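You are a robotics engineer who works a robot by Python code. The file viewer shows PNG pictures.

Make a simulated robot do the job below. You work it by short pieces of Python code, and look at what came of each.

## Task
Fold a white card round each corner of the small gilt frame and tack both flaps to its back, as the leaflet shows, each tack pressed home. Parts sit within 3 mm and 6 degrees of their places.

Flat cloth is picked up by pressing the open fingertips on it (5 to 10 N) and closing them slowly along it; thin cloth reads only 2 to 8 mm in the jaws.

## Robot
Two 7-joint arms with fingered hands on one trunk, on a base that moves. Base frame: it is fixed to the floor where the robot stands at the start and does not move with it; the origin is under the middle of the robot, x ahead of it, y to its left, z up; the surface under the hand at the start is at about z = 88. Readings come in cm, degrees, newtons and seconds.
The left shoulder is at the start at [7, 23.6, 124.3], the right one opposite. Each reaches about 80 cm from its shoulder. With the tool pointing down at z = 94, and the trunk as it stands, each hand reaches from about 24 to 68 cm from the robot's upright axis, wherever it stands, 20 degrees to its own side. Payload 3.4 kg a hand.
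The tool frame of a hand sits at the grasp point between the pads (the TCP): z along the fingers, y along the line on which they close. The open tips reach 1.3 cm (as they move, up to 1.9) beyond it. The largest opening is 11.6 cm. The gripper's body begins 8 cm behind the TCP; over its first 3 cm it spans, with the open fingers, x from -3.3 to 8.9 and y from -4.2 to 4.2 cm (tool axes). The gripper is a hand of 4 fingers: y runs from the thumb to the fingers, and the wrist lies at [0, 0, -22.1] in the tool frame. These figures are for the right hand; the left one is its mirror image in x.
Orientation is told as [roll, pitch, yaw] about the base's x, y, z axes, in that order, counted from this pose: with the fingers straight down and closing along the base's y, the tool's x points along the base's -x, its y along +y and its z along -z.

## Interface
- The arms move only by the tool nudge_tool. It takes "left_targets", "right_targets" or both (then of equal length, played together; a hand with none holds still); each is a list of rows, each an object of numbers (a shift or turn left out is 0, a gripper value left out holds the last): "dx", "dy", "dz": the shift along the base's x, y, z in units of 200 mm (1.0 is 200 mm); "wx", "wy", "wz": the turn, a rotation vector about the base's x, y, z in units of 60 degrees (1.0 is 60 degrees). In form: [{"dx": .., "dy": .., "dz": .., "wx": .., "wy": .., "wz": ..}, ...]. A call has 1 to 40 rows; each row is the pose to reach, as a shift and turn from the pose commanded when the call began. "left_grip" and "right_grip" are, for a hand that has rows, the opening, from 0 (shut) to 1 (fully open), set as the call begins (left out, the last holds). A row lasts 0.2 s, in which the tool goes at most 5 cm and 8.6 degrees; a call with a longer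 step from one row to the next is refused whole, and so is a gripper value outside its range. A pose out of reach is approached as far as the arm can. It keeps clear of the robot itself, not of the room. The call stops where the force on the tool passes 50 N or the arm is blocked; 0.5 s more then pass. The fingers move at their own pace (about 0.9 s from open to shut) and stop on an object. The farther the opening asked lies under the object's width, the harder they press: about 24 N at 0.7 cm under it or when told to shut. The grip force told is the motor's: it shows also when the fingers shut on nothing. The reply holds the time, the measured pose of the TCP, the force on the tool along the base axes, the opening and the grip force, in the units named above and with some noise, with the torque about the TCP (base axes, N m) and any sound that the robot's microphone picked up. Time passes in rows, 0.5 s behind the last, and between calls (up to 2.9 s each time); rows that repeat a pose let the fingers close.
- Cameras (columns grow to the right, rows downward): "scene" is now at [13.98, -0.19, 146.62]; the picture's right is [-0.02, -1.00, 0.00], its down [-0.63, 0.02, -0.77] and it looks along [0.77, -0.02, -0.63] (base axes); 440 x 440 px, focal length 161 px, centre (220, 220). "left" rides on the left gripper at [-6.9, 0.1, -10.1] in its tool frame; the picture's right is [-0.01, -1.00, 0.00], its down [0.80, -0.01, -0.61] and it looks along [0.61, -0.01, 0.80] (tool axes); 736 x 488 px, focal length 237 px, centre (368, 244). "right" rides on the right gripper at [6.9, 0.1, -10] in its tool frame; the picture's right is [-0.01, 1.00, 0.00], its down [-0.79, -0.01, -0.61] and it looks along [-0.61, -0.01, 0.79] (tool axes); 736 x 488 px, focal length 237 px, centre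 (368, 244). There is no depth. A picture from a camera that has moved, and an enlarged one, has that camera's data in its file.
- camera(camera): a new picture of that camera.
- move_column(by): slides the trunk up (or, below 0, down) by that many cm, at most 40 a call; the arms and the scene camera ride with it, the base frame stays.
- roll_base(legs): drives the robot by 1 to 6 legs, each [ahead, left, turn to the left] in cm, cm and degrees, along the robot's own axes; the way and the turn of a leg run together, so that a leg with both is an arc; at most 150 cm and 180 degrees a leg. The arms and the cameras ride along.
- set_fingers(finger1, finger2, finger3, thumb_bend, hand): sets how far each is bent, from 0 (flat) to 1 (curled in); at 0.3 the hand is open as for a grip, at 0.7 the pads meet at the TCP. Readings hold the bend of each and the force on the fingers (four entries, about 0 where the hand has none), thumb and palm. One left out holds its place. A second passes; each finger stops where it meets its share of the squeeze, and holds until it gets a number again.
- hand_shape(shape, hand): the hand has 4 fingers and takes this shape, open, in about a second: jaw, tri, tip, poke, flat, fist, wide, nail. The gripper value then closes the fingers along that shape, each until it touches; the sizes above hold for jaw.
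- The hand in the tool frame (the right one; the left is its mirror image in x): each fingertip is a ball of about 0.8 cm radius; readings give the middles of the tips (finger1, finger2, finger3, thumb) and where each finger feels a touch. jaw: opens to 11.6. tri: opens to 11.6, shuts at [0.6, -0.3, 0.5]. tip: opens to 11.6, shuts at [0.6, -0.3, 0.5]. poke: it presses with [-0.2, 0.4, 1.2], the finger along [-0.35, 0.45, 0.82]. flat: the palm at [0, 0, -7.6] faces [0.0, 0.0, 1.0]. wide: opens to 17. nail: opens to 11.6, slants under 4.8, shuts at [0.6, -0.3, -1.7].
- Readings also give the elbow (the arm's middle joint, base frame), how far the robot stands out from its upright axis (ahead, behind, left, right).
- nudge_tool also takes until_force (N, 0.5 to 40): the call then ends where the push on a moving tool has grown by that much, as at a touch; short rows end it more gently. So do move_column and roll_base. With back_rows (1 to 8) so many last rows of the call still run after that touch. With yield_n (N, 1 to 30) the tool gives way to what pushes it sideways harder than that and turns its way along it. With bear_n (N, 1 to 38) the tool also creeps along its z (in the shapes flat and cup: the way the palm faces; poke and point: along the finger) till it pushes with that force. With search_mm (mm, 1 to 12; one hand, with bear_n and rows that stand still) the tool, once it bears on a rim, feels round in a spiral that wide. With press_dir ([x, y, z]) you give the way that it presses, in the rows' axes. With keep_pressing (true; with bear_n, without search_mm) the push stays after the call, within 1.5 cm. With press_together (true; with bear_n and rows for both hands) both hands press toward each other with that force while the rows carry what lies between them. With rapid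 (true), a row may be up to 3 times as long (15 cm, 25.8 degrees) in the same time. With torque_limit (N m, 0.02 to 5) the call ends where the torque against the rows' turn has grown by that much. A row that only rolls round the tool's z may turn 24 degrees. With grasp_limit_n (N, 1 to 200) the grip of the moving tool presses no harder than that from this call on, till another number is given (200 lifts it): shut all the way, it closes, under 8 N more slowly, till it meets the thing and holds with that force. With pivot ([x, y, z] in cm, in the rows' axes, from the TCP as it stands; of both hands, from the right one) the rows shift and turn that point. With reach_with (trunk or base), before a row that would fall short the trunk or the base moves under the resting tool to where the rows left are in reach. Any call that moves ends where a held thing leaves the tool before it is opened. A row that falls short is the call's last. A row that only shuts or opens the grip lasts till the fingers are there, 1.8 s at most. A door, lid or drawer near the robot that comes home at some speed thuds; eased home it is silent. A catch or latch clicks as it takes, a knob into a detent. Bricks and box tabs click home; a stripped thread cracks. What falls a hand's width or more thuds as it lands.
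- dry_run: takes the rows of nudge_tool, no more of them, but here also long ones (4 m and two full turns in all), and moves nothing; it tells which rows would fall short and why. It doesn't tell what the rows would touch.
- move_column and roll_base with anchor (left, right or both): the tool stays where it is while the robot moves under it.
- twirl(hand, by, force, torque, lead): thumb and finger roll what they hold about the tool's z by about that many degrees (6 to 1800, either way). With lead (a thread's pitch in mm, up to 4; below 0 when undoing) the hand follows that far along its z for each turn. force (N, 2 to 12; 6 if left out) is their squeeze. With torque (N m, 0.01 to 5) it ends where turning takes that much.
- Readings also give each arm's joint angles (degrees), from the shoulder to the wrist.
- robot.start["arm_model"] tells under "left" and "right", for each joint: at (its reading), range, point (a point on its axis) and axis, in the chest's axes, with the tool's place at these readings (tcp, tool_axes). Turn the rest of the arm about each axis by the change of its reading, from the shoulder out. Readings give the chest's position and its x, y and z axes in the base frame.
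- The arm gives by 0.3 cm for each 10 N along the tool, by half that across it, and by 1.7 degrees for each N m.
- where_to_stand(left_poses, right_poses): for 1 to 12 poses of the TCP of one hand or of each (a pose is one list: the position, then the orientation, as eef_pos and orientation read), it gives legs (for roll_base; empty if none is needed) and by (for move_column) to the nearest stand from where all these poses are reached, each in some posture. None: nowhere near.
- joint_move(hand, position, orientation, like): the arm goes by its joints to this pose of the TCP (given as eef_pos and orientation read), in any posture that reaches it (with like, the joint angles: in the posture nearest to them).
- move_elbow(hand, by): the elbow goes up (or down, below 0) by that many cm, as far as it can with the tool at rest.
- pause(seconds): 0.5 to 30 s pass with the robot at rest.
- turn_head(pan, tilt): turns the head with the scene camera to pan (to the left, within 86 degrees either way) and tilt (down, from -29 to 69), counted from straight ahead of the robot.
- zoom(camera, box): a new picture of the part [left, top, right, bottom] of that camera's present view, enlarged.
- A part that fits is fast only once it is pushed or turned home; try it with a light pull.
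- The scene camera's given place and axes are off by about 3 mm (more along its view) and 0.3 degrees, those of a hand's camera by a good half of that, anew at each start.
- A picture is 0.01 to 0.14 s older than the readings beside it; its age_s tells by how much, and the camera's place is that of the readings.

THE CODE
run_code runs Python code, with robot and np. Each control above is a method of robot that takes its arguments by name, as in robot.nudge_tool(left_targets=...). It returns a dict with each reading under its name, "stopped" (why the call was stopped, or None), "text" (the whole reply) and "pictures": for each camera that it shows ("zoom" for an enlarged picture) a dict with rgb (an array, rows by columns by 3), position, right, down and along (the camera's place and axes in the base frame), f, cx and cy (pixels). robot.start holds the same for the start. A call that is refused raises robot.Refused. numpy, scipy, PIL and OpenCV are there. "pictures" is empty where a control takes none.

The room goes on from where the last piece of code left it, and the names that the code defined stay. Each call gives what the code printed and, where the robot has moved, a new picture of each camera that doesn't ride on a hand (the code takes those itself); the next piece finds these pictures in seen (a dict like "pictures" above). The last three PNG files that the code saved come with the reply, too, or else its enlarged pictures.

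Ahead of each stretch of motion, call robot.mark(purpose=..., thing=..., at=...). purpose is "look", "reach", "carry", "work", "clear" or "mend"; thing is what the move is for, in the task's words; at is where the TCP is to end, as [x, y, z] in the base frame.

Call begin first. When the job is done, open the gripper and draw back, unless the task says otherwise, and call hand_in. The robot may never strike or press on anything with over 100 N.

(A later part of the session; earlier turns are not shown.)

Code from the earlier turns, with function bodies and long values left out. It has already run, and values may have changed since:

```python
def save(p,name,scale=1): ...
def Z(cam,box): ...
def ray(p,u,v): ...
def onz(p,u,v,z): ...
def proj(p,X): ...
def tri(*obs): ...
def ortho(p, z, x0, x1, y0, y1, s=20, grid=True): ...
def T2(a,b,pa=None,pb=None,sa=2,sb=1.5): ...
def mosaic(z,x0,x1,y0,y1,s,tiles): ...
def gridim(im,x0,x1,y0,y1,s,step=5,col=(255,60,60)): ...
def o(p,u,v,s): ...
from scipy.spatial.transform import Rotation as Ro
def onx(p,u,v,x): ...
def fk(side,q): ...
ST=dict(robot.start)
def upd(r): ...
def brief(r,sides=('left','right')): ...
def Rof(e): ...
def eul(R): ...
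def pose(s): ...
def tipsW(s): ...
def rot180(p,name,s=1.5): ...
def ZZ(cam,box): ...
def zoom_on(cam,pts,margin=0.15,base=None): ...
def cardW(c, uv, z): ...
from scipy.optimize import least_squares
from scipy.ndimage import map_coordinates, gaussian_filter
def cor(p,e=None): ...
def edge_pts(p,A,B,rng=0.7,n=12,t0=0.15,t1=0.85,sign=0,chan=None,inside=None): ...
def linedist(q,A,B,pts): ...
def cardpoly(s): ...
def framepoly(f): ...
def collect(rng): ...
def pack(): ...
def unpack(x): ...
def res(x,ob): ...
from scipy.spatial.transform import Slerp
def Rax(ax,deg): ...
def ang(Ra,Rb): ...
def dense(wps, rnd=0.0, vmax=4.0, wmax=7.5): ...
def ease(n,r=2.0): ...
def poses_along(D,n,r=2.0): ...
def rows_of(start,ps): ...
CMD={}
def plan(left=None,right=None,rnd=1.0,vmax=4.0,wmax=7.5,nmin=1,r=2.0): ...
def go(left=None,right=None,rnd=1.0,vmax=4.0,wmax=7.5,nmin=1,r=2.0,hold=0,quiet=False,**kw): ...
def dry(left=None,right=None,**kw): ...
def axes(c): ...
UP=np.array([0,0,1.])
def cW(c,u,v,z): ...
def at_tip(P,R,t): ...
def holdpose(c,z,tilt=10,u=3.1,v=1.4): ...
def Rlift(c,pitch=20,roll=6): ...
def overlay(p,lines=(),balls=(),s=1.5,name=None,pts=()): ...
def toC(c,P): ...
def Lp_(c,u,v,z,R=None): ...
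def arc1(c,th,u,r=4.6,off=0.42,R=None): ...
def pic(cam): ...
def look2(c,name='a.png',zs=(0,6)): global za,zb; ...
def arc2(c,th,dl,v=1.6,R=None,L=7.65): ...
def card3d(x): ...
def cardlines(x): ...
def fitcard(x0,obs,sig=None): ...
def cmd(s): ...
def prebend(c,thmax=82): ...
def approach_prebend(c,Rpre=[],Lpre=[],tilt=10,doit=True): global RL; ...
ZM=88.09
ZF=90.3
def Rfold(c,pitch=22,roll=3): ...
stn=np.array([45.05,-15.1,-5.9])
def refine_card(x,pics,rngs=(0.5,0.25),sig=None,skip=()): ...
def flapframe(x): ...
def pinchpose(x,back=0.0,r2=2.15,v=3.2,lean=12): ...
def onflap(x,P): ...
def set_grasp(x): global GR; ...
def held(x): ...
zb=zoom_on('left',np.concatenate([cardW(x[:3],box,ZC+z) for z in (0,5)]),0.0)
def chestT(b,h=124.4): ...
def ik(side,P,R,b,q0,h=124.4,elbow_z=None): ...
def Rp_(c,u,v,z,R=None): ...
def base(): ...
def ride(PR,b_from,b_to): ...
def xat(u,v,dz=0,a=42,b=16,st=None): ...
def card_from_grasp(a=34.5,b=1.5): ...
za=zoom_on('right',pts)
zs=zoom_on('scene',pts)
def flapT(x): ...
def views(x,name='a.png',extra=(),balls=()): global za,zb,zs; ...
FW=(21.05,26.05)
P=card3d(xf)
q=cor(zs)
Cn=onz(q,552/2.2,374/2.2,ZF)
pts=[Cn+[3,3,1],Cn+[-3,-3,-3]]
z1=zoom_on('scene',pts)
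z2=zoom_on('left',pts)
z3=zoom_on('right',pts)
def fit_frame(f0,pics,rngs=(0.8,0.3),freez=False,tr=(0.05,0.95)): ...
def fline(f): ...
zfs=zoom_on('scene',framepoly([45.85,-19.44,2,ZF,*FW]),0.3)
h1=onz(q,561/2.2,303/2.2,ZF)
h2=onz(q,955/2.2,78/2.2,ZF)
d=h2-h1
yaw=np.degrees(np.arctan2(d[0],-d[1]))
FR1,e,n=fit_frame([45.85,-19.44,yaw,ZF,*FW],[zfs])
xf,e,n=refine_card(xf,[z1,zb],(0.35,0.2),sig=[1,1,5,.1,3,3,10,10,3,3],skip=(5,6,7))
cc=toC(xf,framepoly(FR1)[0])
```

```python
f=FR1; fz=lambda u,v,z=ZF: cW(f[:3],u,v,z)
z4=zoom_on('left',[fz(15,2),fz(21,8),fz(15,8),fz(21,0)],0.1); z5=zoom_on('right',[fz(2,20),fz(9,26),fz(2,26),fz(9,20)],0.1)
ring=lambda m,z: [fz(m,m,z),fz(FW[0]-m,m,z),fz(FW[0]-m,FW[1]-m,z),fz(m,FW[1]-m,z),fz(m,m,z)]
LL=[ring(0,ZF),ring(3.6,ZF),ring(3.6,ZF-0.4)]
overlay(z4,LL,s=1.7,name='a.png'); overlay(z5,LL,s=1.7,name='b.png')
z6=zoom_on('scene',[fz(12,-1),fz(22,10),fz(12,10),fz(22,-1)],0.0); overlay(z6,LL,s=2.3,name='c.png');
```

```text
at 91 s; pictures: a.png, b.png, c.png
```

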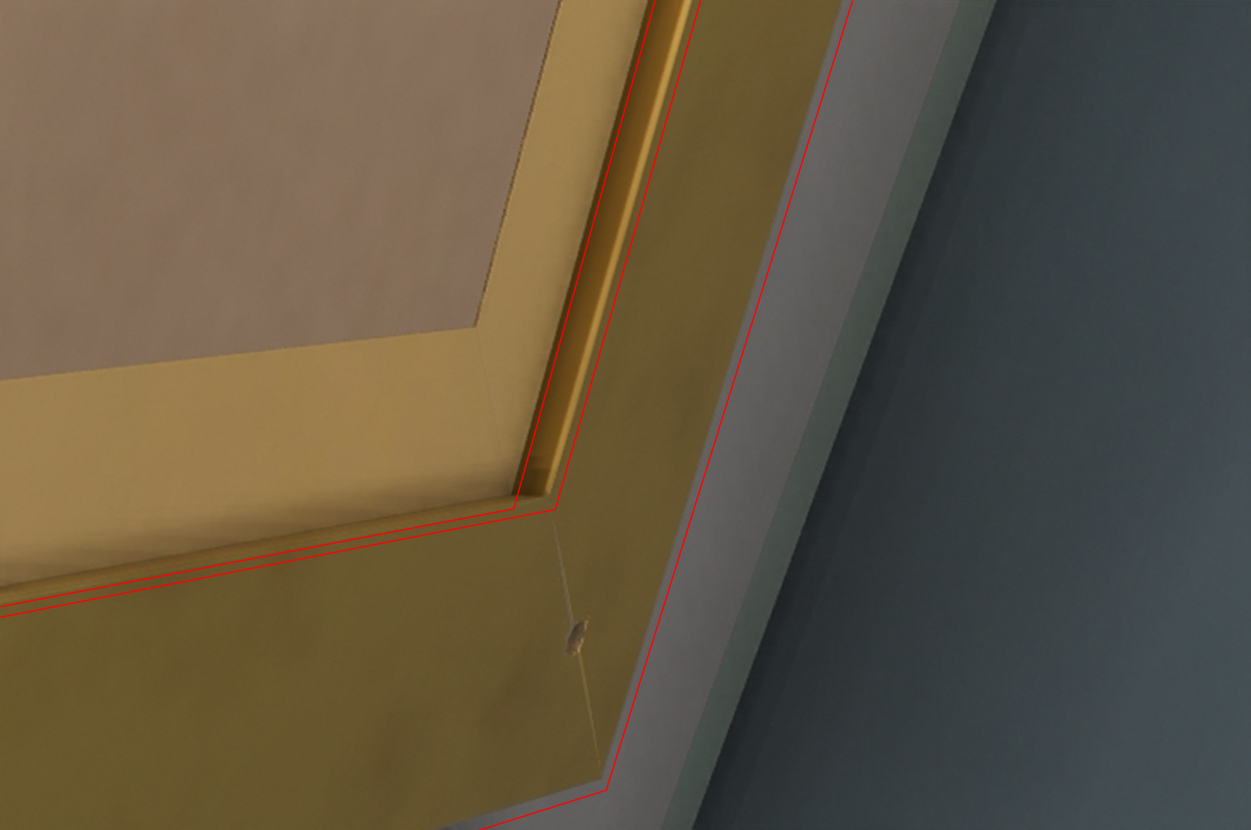

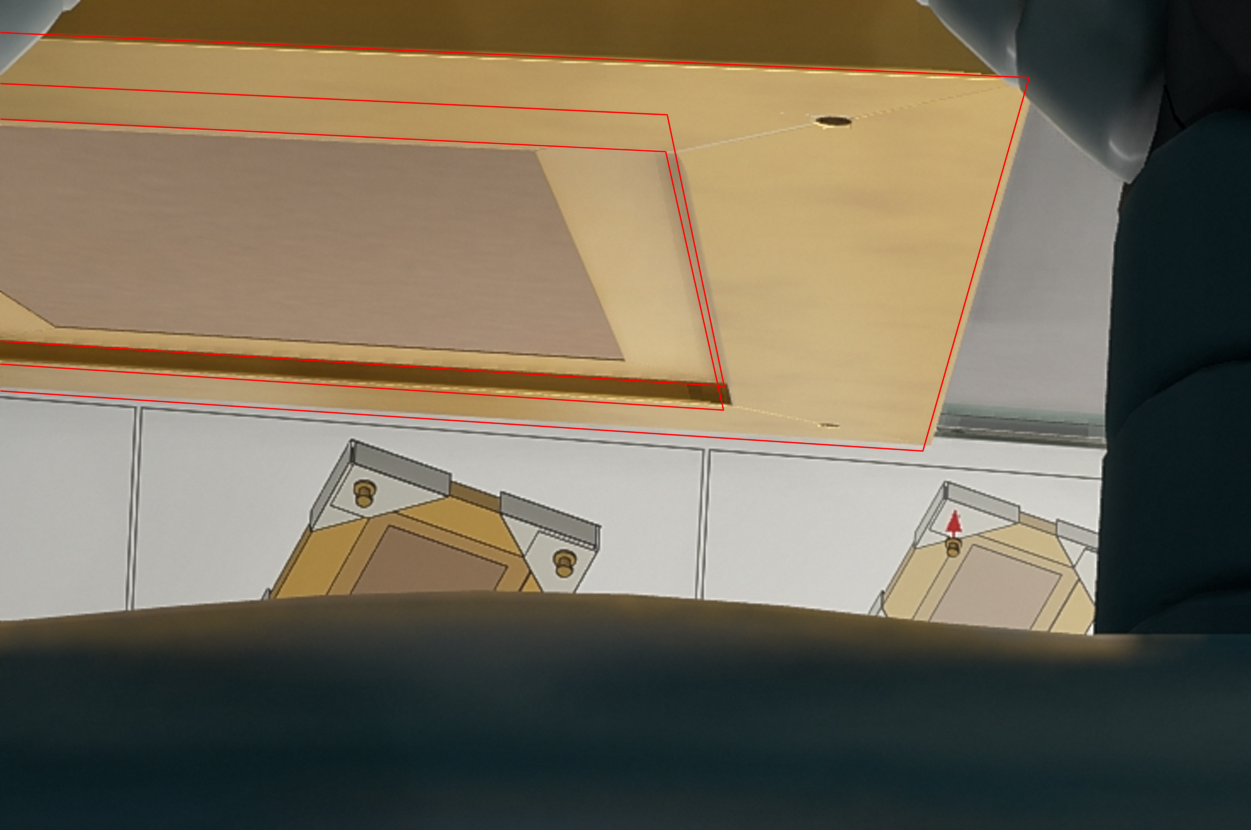

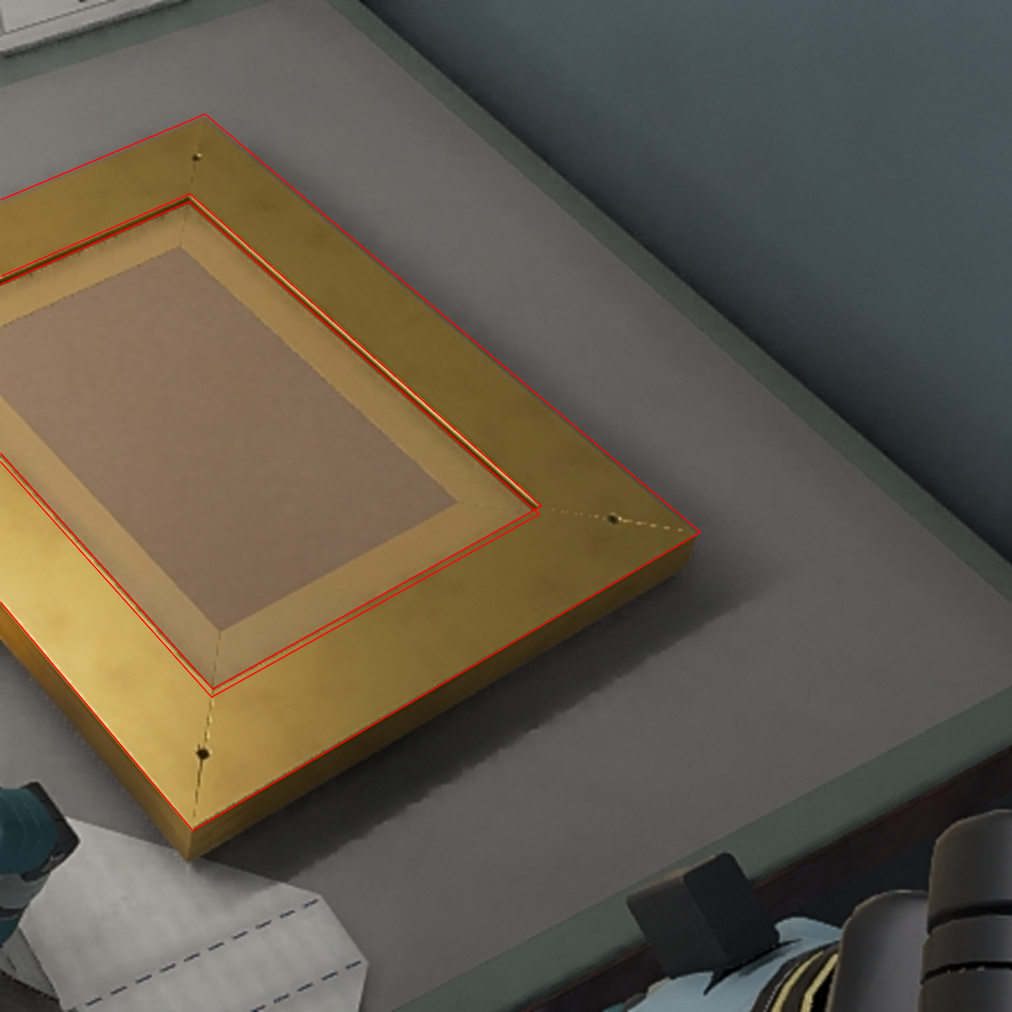

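```python
def barpose(f,u,dz=0.0,lean=15):
    eu,ev=axes(f); R=Rax(eu,lean)@Rof([0,0,f[2]+90])
    return cW(f[:3],u,1.75,90.04+dz)-R[:,2]*0.5,R
bp=barpose(FR1,13.5)
p0,R0r=cmd('right'); pl0,Rl0=cmd('left')
Rw=[(p0+[0,-1,5.5],Slerp([0,1],Ro.from_matrix([R0r,bp[1]]))(0.2).as_matrix()),(bp[0]+[-1,0,5.5],bp[1]),barpose(FR1,13.5,1.8)]
Lw=[(pl0+[-0.1,0.15,0.42],Rl0)]
d=dry(Lw,Rw,rnd=1.0)
robot.mark(purpose='mend',thing='small gilt frame',at=list(map(float,Rw[-1][0])))
r=go(Lw,Rw,rnd=1.0,right_grip=0.4)
print(ST['right_shape'],ST['right_fingertips'],toC(FR1,tipsW('right')))
pr=pic('right'); overlay(pr,LL,name='a.png')
z1=zoom_on('scene',[Cn+[12,-14,1],Cn+[-6,8,-3]]); overlay(z1,LL+cardlines(xf),s=2.2,name='b.png');
```

```text
16 rows: every row is in reach
left fingertips at the last pose, as now bent (base frame): [[49.6, -11.2, 92.7], [45.9, -11.2, 92.0], [45.8, -12.1, 92.5], [49.5, -12.2, 93.3]]
right fingertips at the last pose, as now bent (base frame): [[40.8, -34.6, 90.2], [46.3, -30.9, 91.7], [48.2, -31.0, 92.2], [44.2, -34.7, 93.9]]
t 94.7 stopped None
  left [47.6, -11.57, 93.03] [-31.2, -11.4, 0.8] F [-0.7, 0.2, -0.7] w 0.0 gf 16.2 ff [13.9, 15.3, 15.5, 0.0, 13.7, 0.0] elbow [52.23, 28.74, 116.25] q [72.3, 30.1, -93.7, 108.2, -133.4, 59.4, 28.0]
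  right [47.21, -32.88, 92.32] [-15.0, -0.2, 88.7] F [-0.3, -0.7, -0.3] w 4.68 gf 0.0 ff [0.1, 0.0, 0.0, 0.0, 0.0, 0.0] elbow [10.86, -32.56, 118.55] q [75.4, 40.5, -86.1, 78.0, -101.5, 67.2, 7.0]
   miss left [-0.03 -0.07 -0.03] 0.5
   miss right [ 0.16  0.01 -0.  ] 0.22
    ["left joints allow a turn about the tool's z of: [250.0, -180.0]", "right joints allow a turn about the tool's z of: [170.0, -180.0]"]
jaw [[1.86, 3.06, 0.4], [-1.88, 3.09, 0.51], [-1.9, -3.05, 0.49], [1.87, -3.1, 0.38]] [[15.35 -1.07 91.14]
 [11.61 -1.08 91.03]
 [11.58  4.85 92.64]
 [15.36  4.87 92.75]]
at 95 s; pictures: scene, a.png, b.png
```

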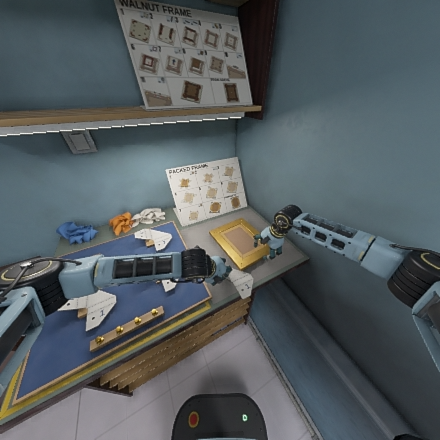

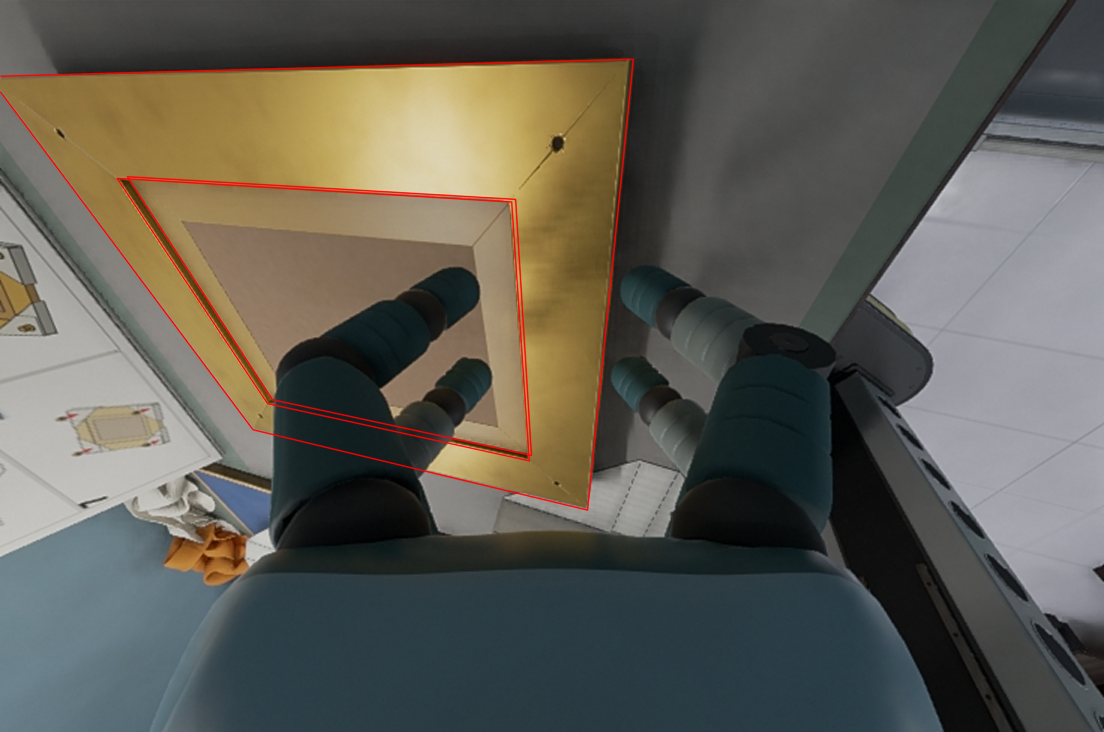

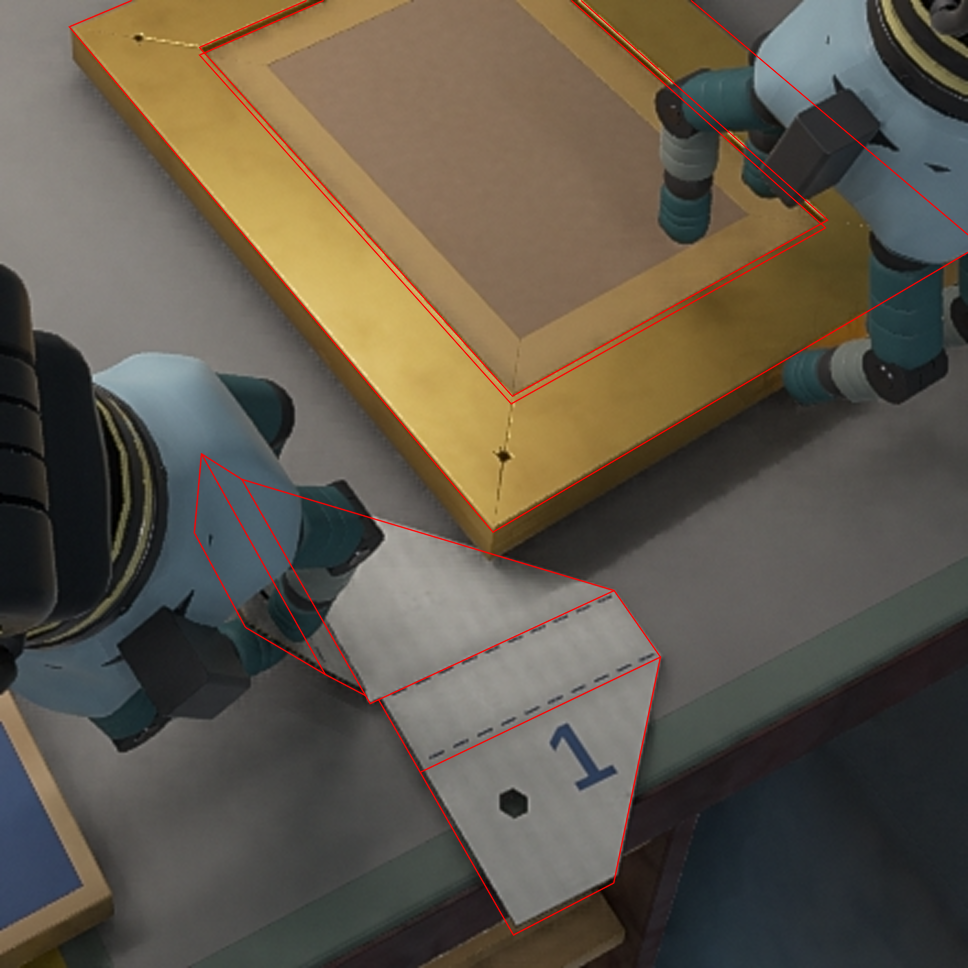

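```python
off=np.array([-0.14,0,0])
robot.mark(purpose='reach',thing='small gilt frame',at=list(map(float,bp[0])))
r=go(right=[(bp[0]+off,bp[1])],vmax=1.2,r=1.0)
print(toC(FR1,tipsW('right')))
r=upd(robot.nudge_tool(right_targets=[{}],right_grip=0.0,grasp_limit_n=20)); brief(r,['right']); print(toC(FR1,tipsW('right')),r.get('right_touch'))
pg,Rg=pose('right')
eu,ev=axes(FR1)
robot.mark(purpose='mend',thing='small gilt frame',at=list(map(float,pg+[0,0,0.7])))
p0,R0r=cmd('right')
r=go(right=[(p0+[0,0,0.75],Rax(eu,-1.6)@R0r)],vmax=0.5,r=1.0,hold=2)
print(ST['right_torque'],r.get('right_touch'))
pr=pic('right'); overlay(pr,LL,name='a.png')
z1=zoom_on('scene',[Cn+[12,-14,1],Cn+[-6,8,-3]]); overlay(z1,LL+cardlines(xf),s=2.2,name='b.png');
```

```text
t 95.7 stopped None
  right [46.88, -32.89, 90.67] [-15.1, -0.1, 88.6] F [0.4, 0.0, 0.1] w 4.68 gf 0.0 ff [0.0, 0.0, 0.1, 0.1, 0.0, 0.0] elbow [10.92, -32.22, 118.01] q [73.7, 40.2, -86.6, 77.1, -102.4, 65.2, 6.8]
   miss right [-0.03 -0.    0.15] 0.14
    ["right joints allow a turn about the tool's z of: [170.0, -180.0]"]
[[15.36 -1.4  89.48]
 [11.62 -1.4  89.38]
 [11.61  4.52 90.99]
 [15.38  4.54 91.11]]
t 97.0 stopped None
  right [46.88, -33.0, 90.79] [-15.3, -0.1, 88.8] F [-1.8, -0.6, 3.0] w 2.84 gf 7.2 ff [3.7, 4.0, 4.5, 0.0, 3.8, 0.1] elbow [10.76, -32.59, 117.7] q [73.7, 40.3, -86.6, 77.2, -102.4, 65.1, 6.8]
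[[15.5  -0.36 89.86]
 [11.7  -0.38 89.82]
 [11.76  3.54 90.96]
 [15.58  3.46 90.92]] [[1.88, 1.34, 0.49], [-1.84, 1.37, 0.57], [-1.81, -1.94, 1.19], [1.92, -2.06, 1.16]]
t 98.7 stopped None
  right [47.06, -32.82, 91.28] [-13.8, -0.2, 88.8] F [-0.3, -0.1, -1.9] w 2.7 gf 20.1 ff [15.3, 15.5, 15.9, 0.0, 16.3, 0.0] elbow [11.45, -32.13, 118.21] q [74.6, 39.3, -86.4, 75.9, -101.5, 67.3, 6.3]
   miss right [0.15 0.07 0.01] 0.48
    ["right joints allow a turn about the tool's z of: [170.0, -170.0]"]
[0.03, -0.16, 0.05] [[1.98, 1.35, 0.51], [-1.99, 1.41, 0.49], [-1.78, -2.13, 1.26], [1.88, -2.14, 1.27]]
at 99 s; pictures: scene, a.png, b.png
```

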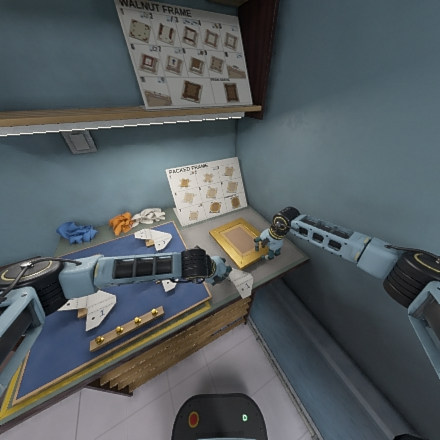

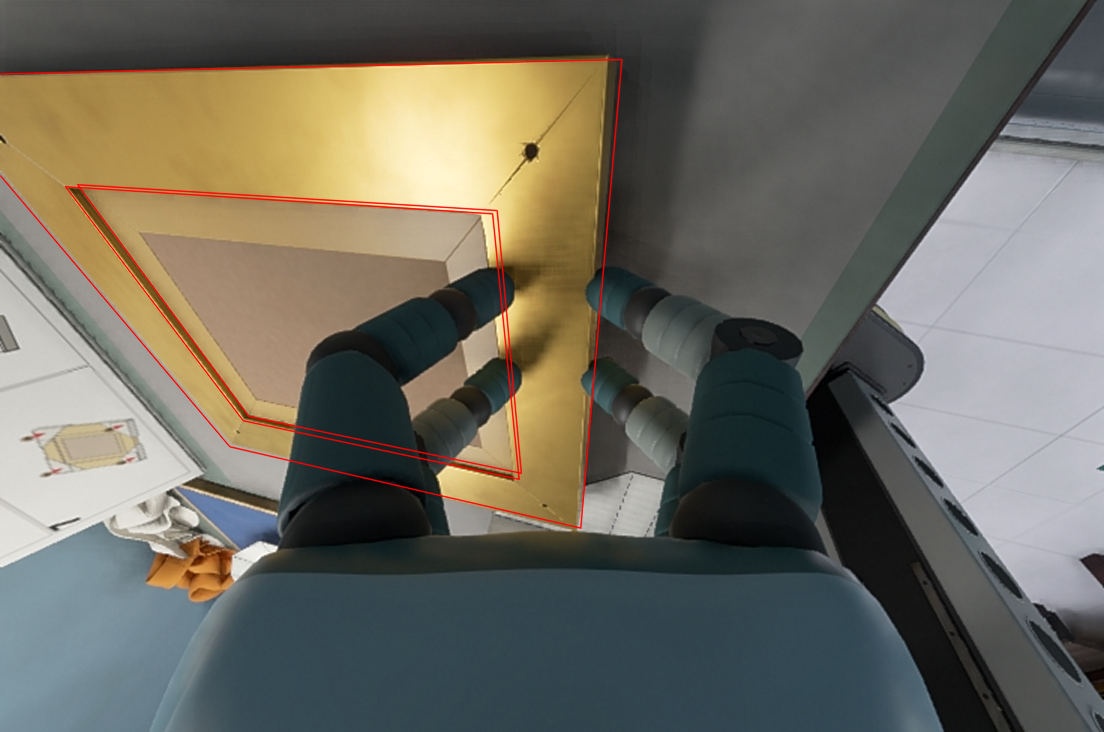

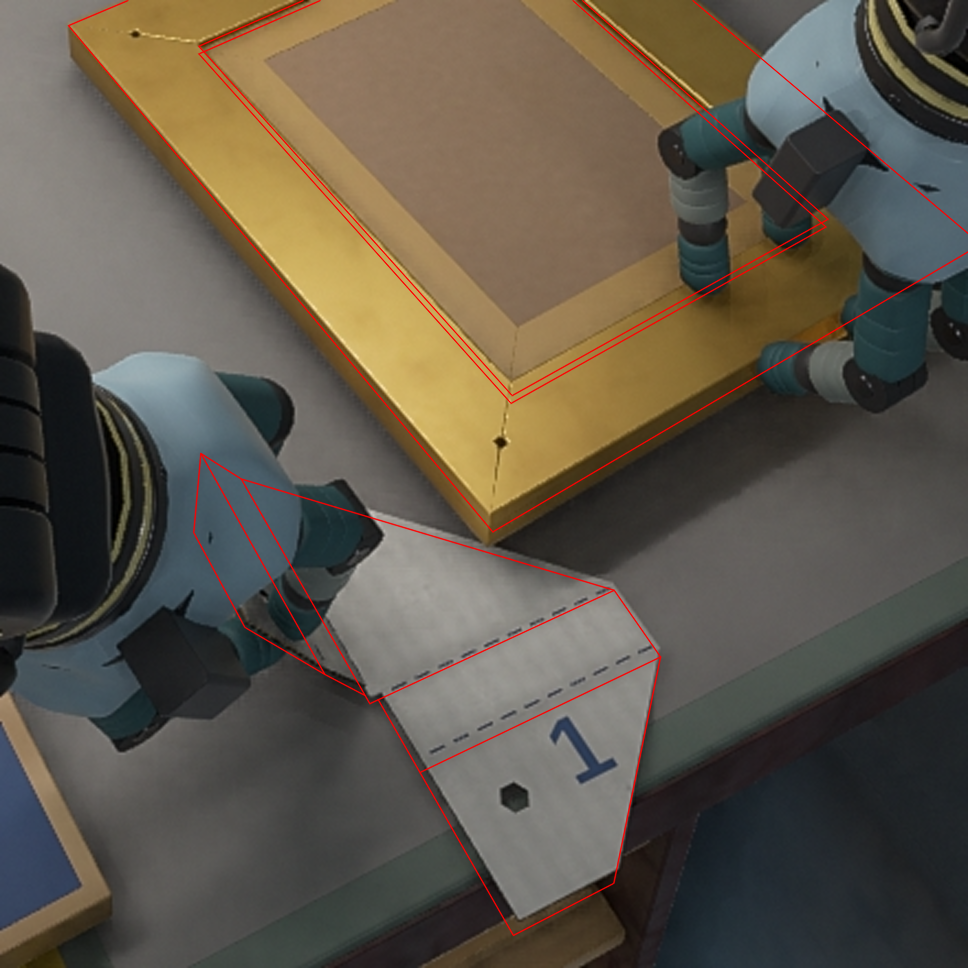

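```python
def frame3d(f,uv,dz=0.0):
    # f: x,y,yaw,z,W,H[,lift of the near edge,extra lift of the left edge]
    uv=np.array(uv,float); l=f[6] if len(f)>6 else 0; l2=f[7] if len(f)>7 else 0
    return cardW(f[:3],uv,f[3]+dz+l*(1-uv[...,1]/f[5])+l2*(1-uv[...,0]/f[4]))
def fpoly(f,m=0,dz=0): return frame3d(f,[[m,m],[f[4]-m,m],[f[4]-m,f[5]-m],[m,f[5]-m]],dz)
def fline(f): return [fpoly(f)[[0,1,2,3,0]],fpoly(f,3.6)[[0,1,2,3,0]]]
def holes(f): return frame3d(f,[[1.9,1.9],[f[4]-1.9,1.9],[f[4]-1.9,f[5]-1.9],[1.9,f[5]-1.9]])
def find_dark(p,P,rng=0.6,rad=0.17):
    q=cor(p); m=proj(q,P); dep=(P-q['position'])@q['along']
    if dep<=0: return None
    k=q['f']/dep; R=int(max(4,rng*k)); h,w=p['rgb'].shape[:2]
    g=p['rgb'].astype(float)@np.array([.6,.4,0]); s1=max(0.7,rad*k*0.55)
    d=(gaussian_filter(g,s1*3)-gaussian_filter(g,s1))/(gaussian_filter(g,s1*3)+10)
    x0,y0=int(m[0]),int(m[1])
    if x0-R<2 or y0-R<2 or x0+R>w-3 or y0+R>h-3: return None
    win=d[y0-R:y0+R+1,x0-R:x0+R+1]; j,i=np.unravel_index(np.argmax(win),win.shape)
    if win[j,i]<0.18 or min(i,j)==0 or max(i,j)==2*R: return None
    yy,xx=np.mgrid[0:2*R+1,0:2*R+1]; ww=np.clip(win-0.5*win[j,i],0,None)*((yy-j)**2+(xx-i)**2<(3*s1)**2)
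    return np.array([(ww*xx).sum()/ww.sum()+x0-R+0.5,(ww*yy).sum()/ww.sum()+y0-R+0.5]),win[j,i]
def fit_frame(f0,pics,rngs=(0.8,0.3),free=(0,1,2),verbose=True):
    f=np.array(f0,float); free=list(free)
    for rng in rngs:
        ob=[];oh=[]
        for p in pics:
            q=cor(p); V=fpoly(f)
            for a in range(4):
                b=(a+1)%4; d=V[b]-V[a]; nin=np.array([-d[1],d[0],0])/np.linalg.norm(d)
                dz=0 if (q['position']-V[a])@nin>0 else -1.68
                if min((V[a]-q['position'])@q['along'],(V[b]-q['position'])@q['along'])<2: continue
                pts=edge_pts(p,V[a]+dz*UP,V[b]+dz*UP,rng,24,.05,.95,-1,chan=[1,.3,-1.3],inside=(V[a]+V[b])/2+nin*5+dz*UP)
                if len(pts)>3: ob.append((q,a,b,dz,pts))
            for i,Hh in enumerate(holes(f)):
                h=find_dark(p,Hh,max(rng,0.45))
                if h: oh.append((q,i,h[0]))
        def fn(y):
            g=f.copy(); g[free]=y; V=fpoly(g); Hs=holes(g)
            return np.concatenate([linedist(q,V[a]+dz*UP,V[b]+dz*UP,pts)/(0.1 if dz==0 else 0.2) for q,a,b,dz,pts in ob]+[(proj(q,Hs[i])-uv)*((Hs[i]-q['position'])@q['along'])/q['f']/0.05 for q,i,uv in oh]+[(y-np.array(f0)[free])/3])
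        s=least_squares(fn,f[free],loss='cauchy'); f[free]=s.x
    if verbose: print('frame',f,'edges',len(ob),'holes',[(q['cam'],i) for q,i,_ in oh],'res',round(float(np.median(np.abs(s.fun))),2))
    return f
zfs=zoom_on('scene',fpoly(FR1),0.2)
FR2=fit_frame(np.r_[FR1[:2]+[0.15,0.05],FR1[2:],0.55,0],[zfs,pr],free=(0,1,2,6,7))
zb=zoom_on('left',list(card3d(xf).values()),0.1); z1=zoom_on('scene',list(card3d(xf).values()),0.1)
xf2,e,n=refine_card(xf+np.r_[0.1,0,0,0.1,0,0,0,0,0,0],[z1,zb],(0.35,0.2),sig=[1,1,5,.3,3,3,10,10,3,3],skip=(5,6,7)); print(xf2,e,n)
overlay(zfs,fline(FR2)+cardlines(xf2),s=2.2,name='a.png',pts=holes(FR2)); overlay(pr,fline(FR2)+cardlines(xf2),name='b.png',pts=holes(FR2)); overlay(zb,fline(FR2)+cardlines(xf2),name='c.png',pts=holes(FR2));
```

```text
frame [ 45.97 -19.38  -1.27  90.3   21.05  26.05   0.56  -0.29] edges 8 holes [('scene', 0), ('scene', 2), ('scene', 3), ('right', 1)] res 0.56
[ 44.53 -14.05  -7.39  88.03   1.6    1.02  54.77   5.15   1.59   1.06] 0.011769560072977532 12
at 99 s; pictures: a.png, b.png, c.png
```

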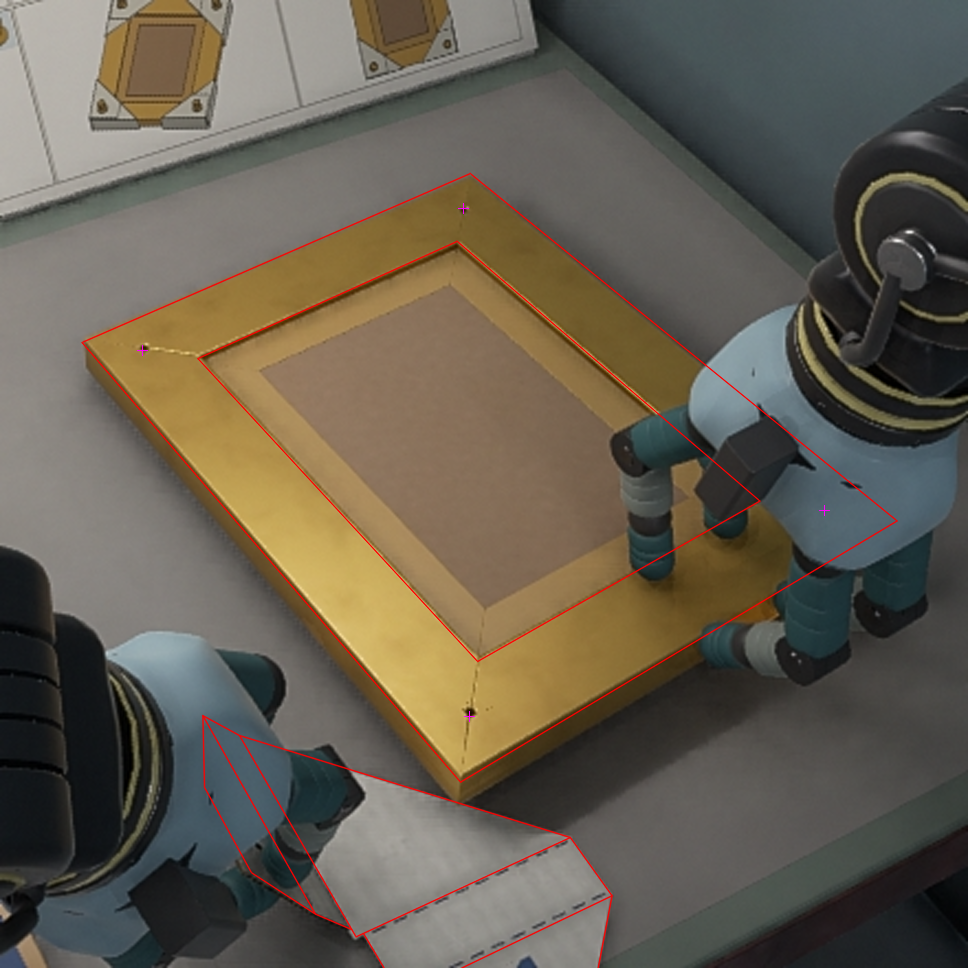

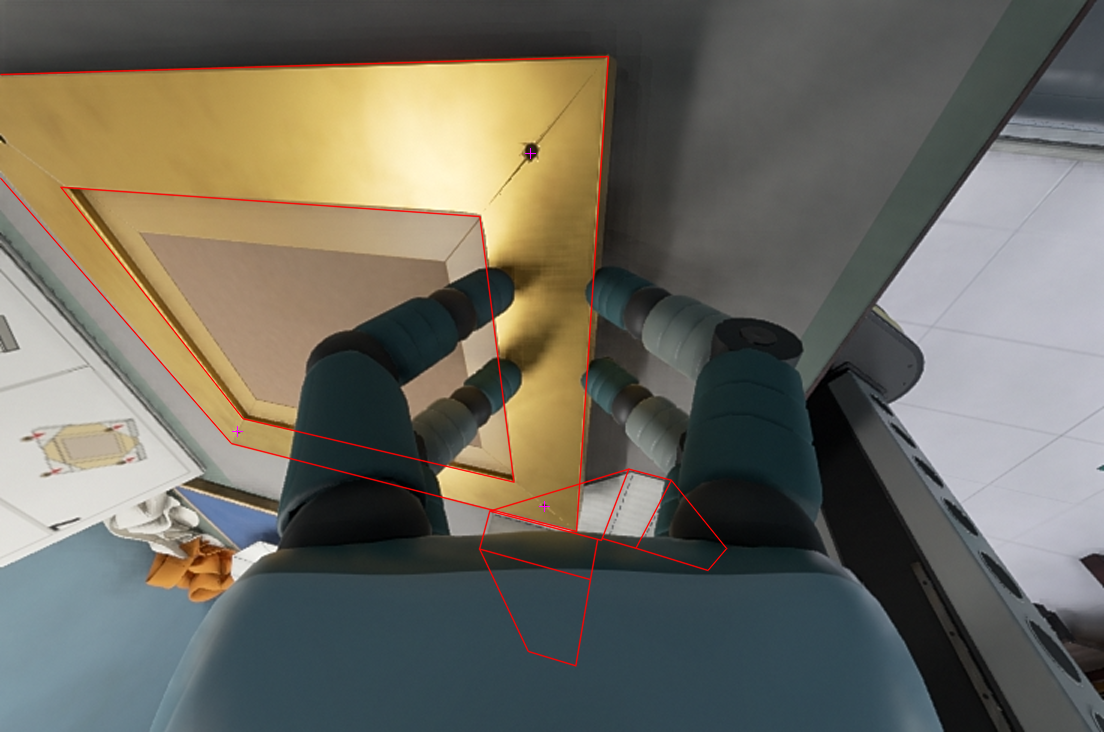

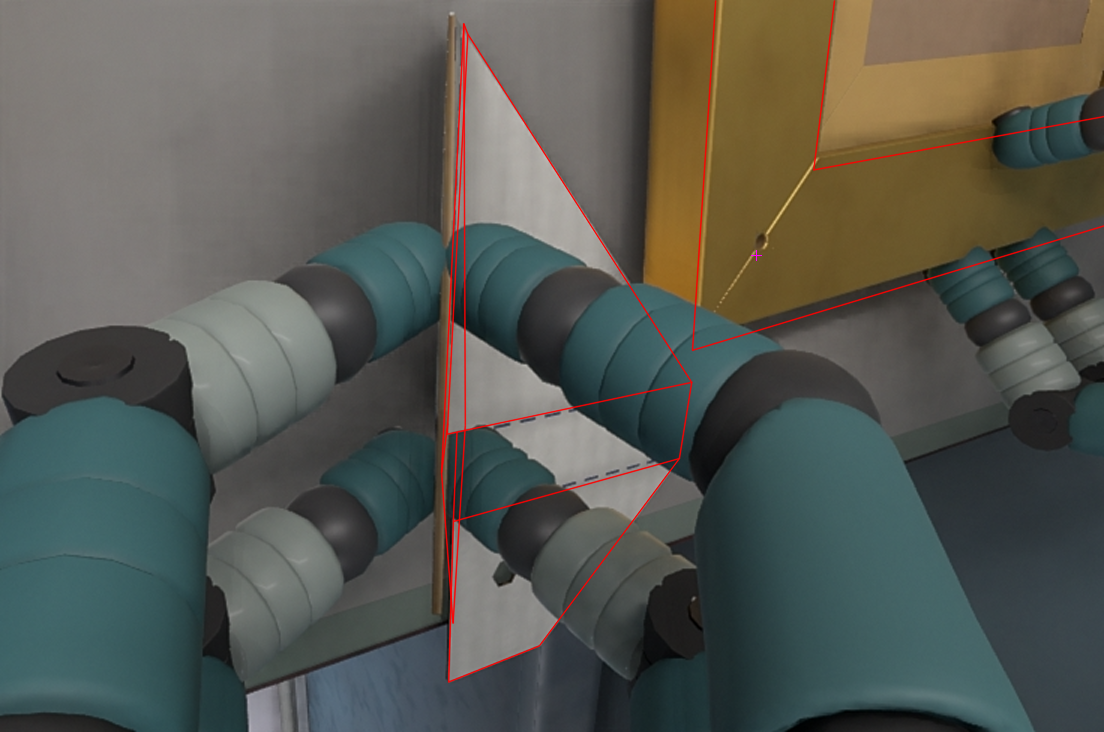

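```python
def moved(PR,a,b,dz=0):
    Rz=Rax(UP,b[2]-a[2]); return np.array([b[0],b[1],dz])+Rz@(PR[0]-np.array([a[0],a[1],0])),Rz@PR[1]
cnow=np.array([44.48,-13.98,-7.4]); ctg=xat(-0.3,-0.25)[:3]
Rt=moved(cmd('right'),FR2,stn,0.12); Lt=moved(cmd('left'),cnow,ctg,-0.05)
robot.mark(purpose='carry',thing='white card',at=list(map(float,Lt[0])))
r=go([Lt],[Rt],vmax=0.8,hold=1)
print(r.get('right_touch'))
def viewc(x,f,sc_=2.3):
    global za,zb,zs
    pts=np.array([cW(f[:3],u,v,z) for u,v,z in ((-3,-3,ZM),(9,-3,ZM),(9,6,ZF),(-3,9,ZF+2))])
    za=zoom_on('right',pts,0.0); zb=zoom_on('left',pts,0.0); zs=zoom_on('scene',pts,0.0)
    LL=cardlines(x)+fline(f)
    overlay(za,LL,s=1.5,name='a.png',pts=holes(f)); overlay(zb,LL,s=1.5,name='b.png',pts=holes(f)); overlay(zs,LL,s=sc_,name='c.png',pts=holes(f))
FR3=np.r_[stn,ZF,FW,0.6,0]
viewc(xat(-0.3,-0.25,0,55,3),FR3)
```

```text
t 101.4 stopped None
  left [47.84, -12.21, 92.95] [-30.9, -11.4, 2.3] F [0.1, -0.4, 0.5] w 0.0 gf 16.1 ff [15.5, 14.2, 14.5, 0.0, 15.0, 0.1] elbow [52.33, 27.64, 116.23] q [72.3, 28.3, -93.3, 106.2, -133.5, 60.4, 29.1]
  right [45.06, -28.64, 91.63] [-13.4, 0.0, 84.3] F [0.7, -0.5, -3.0] w 2.68 gf 19.8 ff [16.6, 15.9, 18.8, 0.1, 17.7, 0.0] elbow [10.16, -33.11, 118.38] q [74.4, 42.6, -87.7, 89.3, -106.6, 69.0, 22.0]
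   miss left [-0.07 -0.   -0.06] 0.46
   miss right [0.16 0.   0.24] 0.32
    ["left joints allow a turn about the tool's z of: [250.0, -180.0]", "right joints allow a turn about the tool's z of: [150.0, -190.0]"]
[[1.91, 1.32, 0.47], [-1.77, 1.39, 0.55], [-2.22, -2.04, 1.32], [1.65, -2.09, 1.34]]
at 101 s; pictures: scene, a.png, b.png, c.png
```

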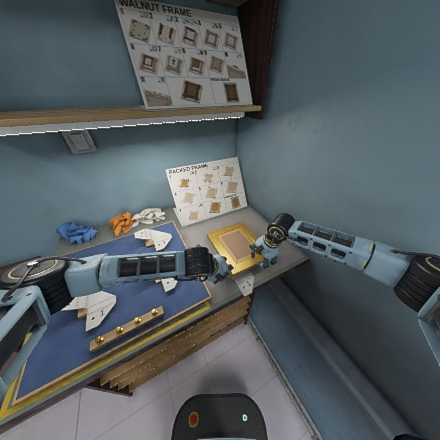

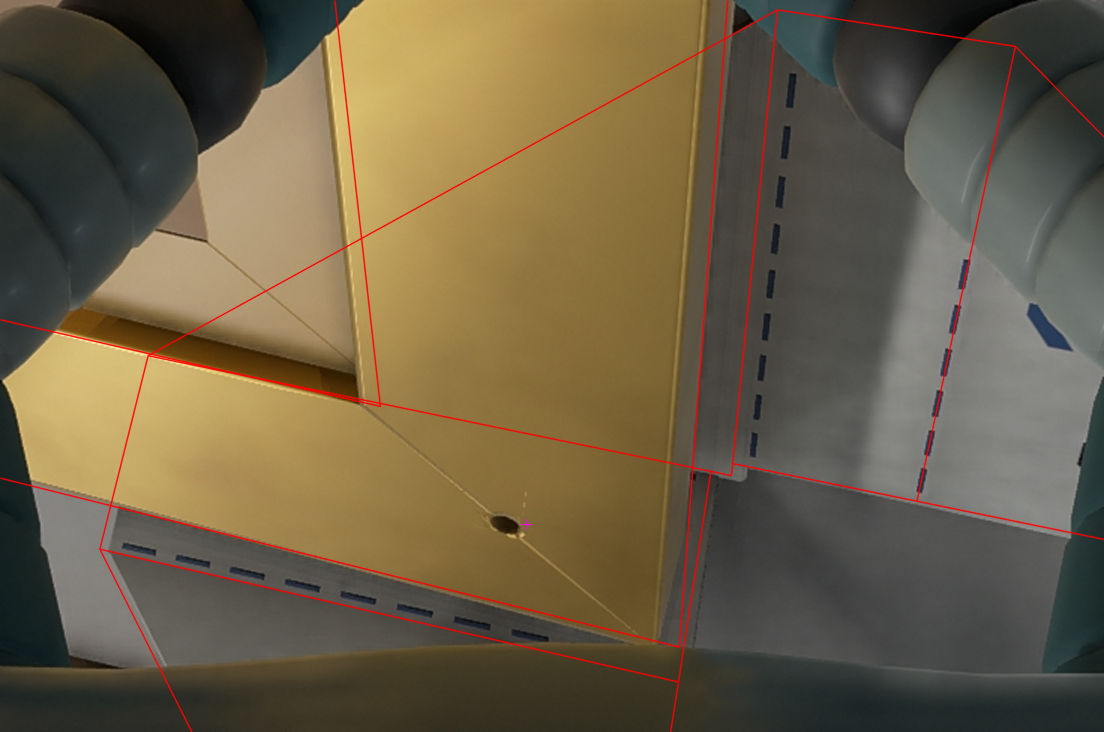

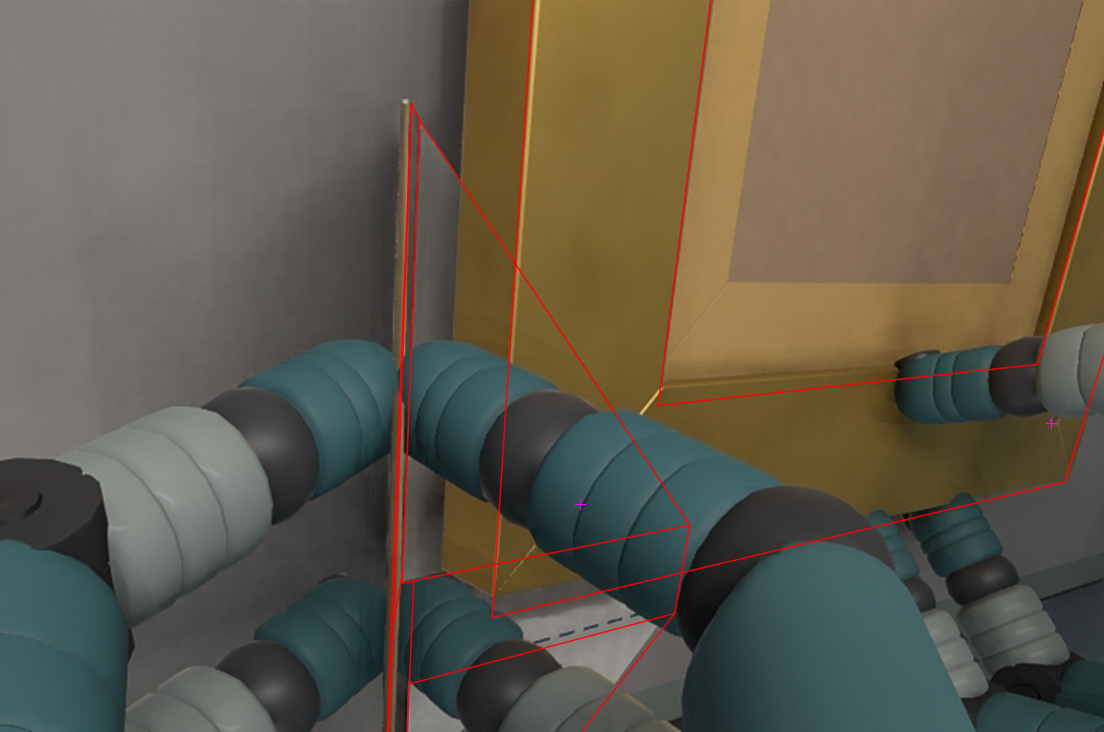

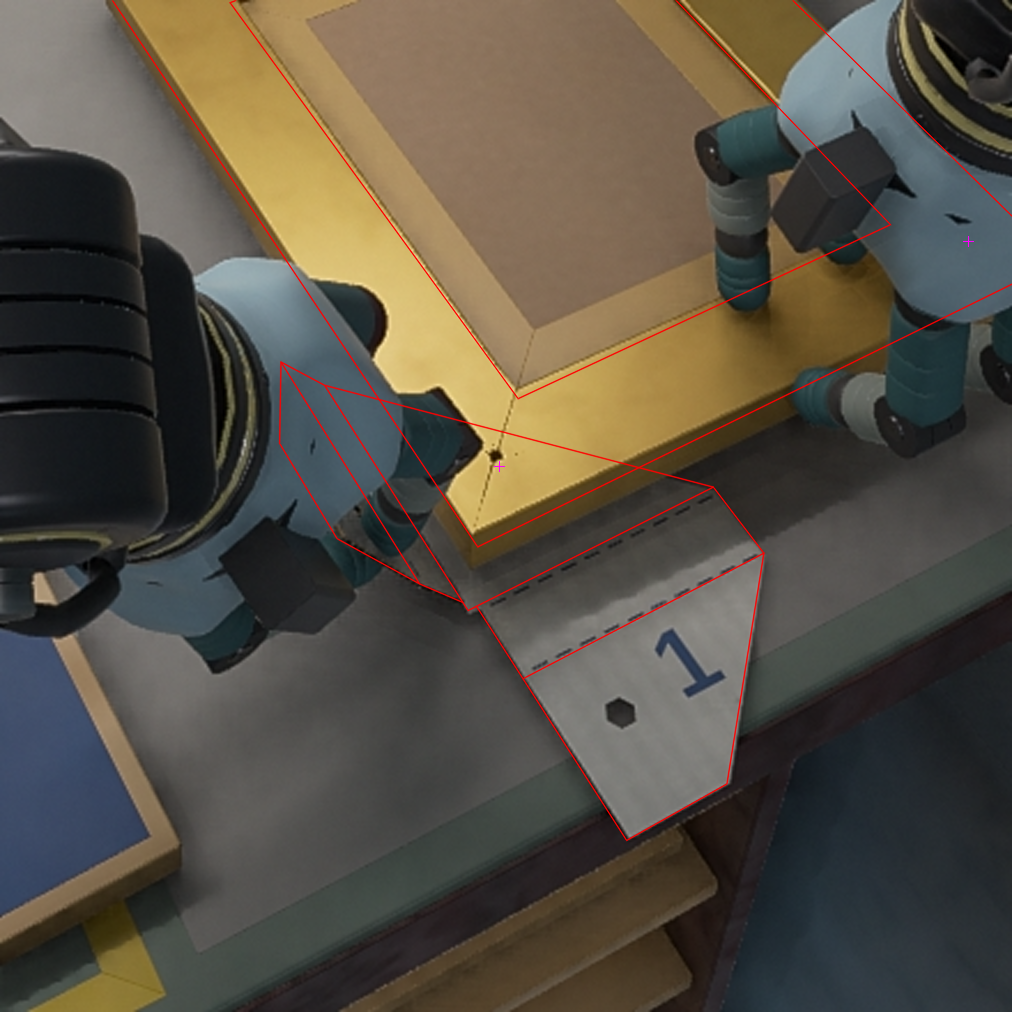

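```python
def fpts_(f):
    return {'fc':frame3d(f,[0,0]),'fb':frame3d(f,[0,0],-1.68),'fi':frame3d(f,[3.6,3.6]),'fh':frame3d(f,[1.9,1.9])}
def jointfit(x0,f0,obs,lines=(),sx=None,sf_=None):
    x0=np.array(x0,float); f0=np.array(f0,float); nx=len(x0)
    sx=np.array(sx if sx is not None else [1,1,3,.08,1,1,8,8]); sf_=np.array(sf_ if sf_ is not None else [1,1,1.5,.03,.01,.01,.5,.05])
    def fn(y):
        x=y[:nx]; f=y[nx:nx+8]; P=dict(card3d(x)); P.update(fpts_(f)); r=[(x-x0)/sx,(f-f0)/sf_]
        for i,(p,s,d) in enumerate(obs):
            e=y[nx+8+3*i:nx+11+3*i]; q=cor(p); q['position']=q['position']+e; r.append(e/0.12)
            for k,uv in d.items():
                if isinstance(k,tuple):
                    A,B=(frame3d(f,kk) for kk in k) if not isinstance(k[0],str) else (P[k[0]],P[k[1]])
                    r.append(linedist(q,A,B,np.array(uv)/s)/0.04)
                else: r.append((proj(q,P[k])-np.array(uv)/s)*((P[k]-q['position'])@q['along'])/q['f']/0.05)
        return np.concatenate(r)
    s=least_squares(fn,np.r_[x0,f0,np.zeros(3*len(obs))],loss='soft_l1'); x=s.x[:nx]; f=s.x[nx:nx+8]
    print('card',x,'\nframe',f,'\ncard in frame',toC(f,[x[0],x[1],0])[:2],'yaw',round(x[2]-f[2],2),'worst',round(np.abs(s.fun).max(),1),s.x[nx+8:])
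    return x,f
x,f=jointfit(xat(-0.3,-0.4,0,55,3),FR3,[(za,1.5,{'fh':(505,525),'fi':(360,402),'O':(745,478),((0,0),(10,0)):[(705,0),(660,620)],((0,0),(0,10)):[(33,482),(600,628)],('r1','ti1'):[(760,470),(1070,537)]}),
 (zs,2.3,{'fh':(496,456),'fc':(473,533),'fi':(515,390),'O':(467,612),'U':(713,487),'wo1':(763,553),'to1':(730,783),'ti1':(627,840),'h1':(621,712)}),
 (zb,1.5,{'fc':(496,595),'fi':(662,385),'fb':(443,569),'wo2':(408,101),((0,0),(0,10)):[(533,0),(514,340)]})])
```

```text
card [ 44.78 -14.72  -5.57  88.26   0.51   0.32  56.64   3.  ] 
frame [ 45.37 -15.17  -6.19  90.29  21.05  26.05   0.69  -0.02] 
card in frame [-0.38 -0.64] yaw 0.61 worst 1.1 [ 0.08  0.    0.03 -0.    0.02 -0.   -0.09 -0.02  0.05]
at 101 s; pictures: none, as the robot has not moved
```

```python
ftg=np.array([45.08,-15.14,-6.1]); ctg=xat(-0.14,-0.14,st=ftg)[:3]
Lt=moved(cmd('left'),x,ctg); R1=moved(cmd('right'),f,ftg,-0.15); eu,ev=axes(ftg)
R2=(R1[0]+[0,0,-0.45],Rax(eu,1.2)@R1[1])
robot.mark(purpose='carry',thing='white card',at=list(map(float,Lt[0])))
l0=cmd('left'); r0=cmd('right')
mid=lambda A,B,t:(A[0]+(B[0]-A[0])*t,Slerp([0,1],Ro.from_matrix([A[1],B[1]]))(t).as_matrix())
Ls=[mid(l0,Lt,0.5),Lt,Lt,Lt,Lt]; Rs=[mid(r0,R1,0.5),R1,mid(R1,R2,0.3),mid(R1,R2,0.7),R2]
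r=upd(robot.nudge_tool(left_targets=rows_of(l0,Ls),right_targets=rows_of(r0,Rs))); CMD['left']=Lt; CMD['right']=R2; brief(r)
FR3=np.r_[ftg,ZF,FW,0.17,0]; xc=xat(-0.14,-0.14,0,56,3,st=ftg)
viewc(xc,FR3)
```

```text
t 102.8 stopped None
  left [48.19, -12.67, 92.98] [-30.9, -11.3, 2.3] F [0.9, -1.3, -2.2] w 0.0 gf 15.7 ff [15.5, 13.8, 14.8, 0.0, 14.2, 0.0] elbow [51.97, 27.57, 115.96] q [72.3, 27.7, -93.1, 105.0, -133.0, 60.0, 28.5]
  right [44.62, -28.43, 90.99] [-14.6, 0.1, 84.1] F [-1.2, 0.7, 0.4] w 2.68 gf 20.6 ff [16.6, 16.9, 18.2, 0.1, 17.6, 0.0] elbow [9.1, -33.03, 117.86] q [73.5, 43.8, -88.0, 91.2, -108.1, 67.3, 23.0]
at 103 s; pictures: scene, a.png, b.png, c.png
```

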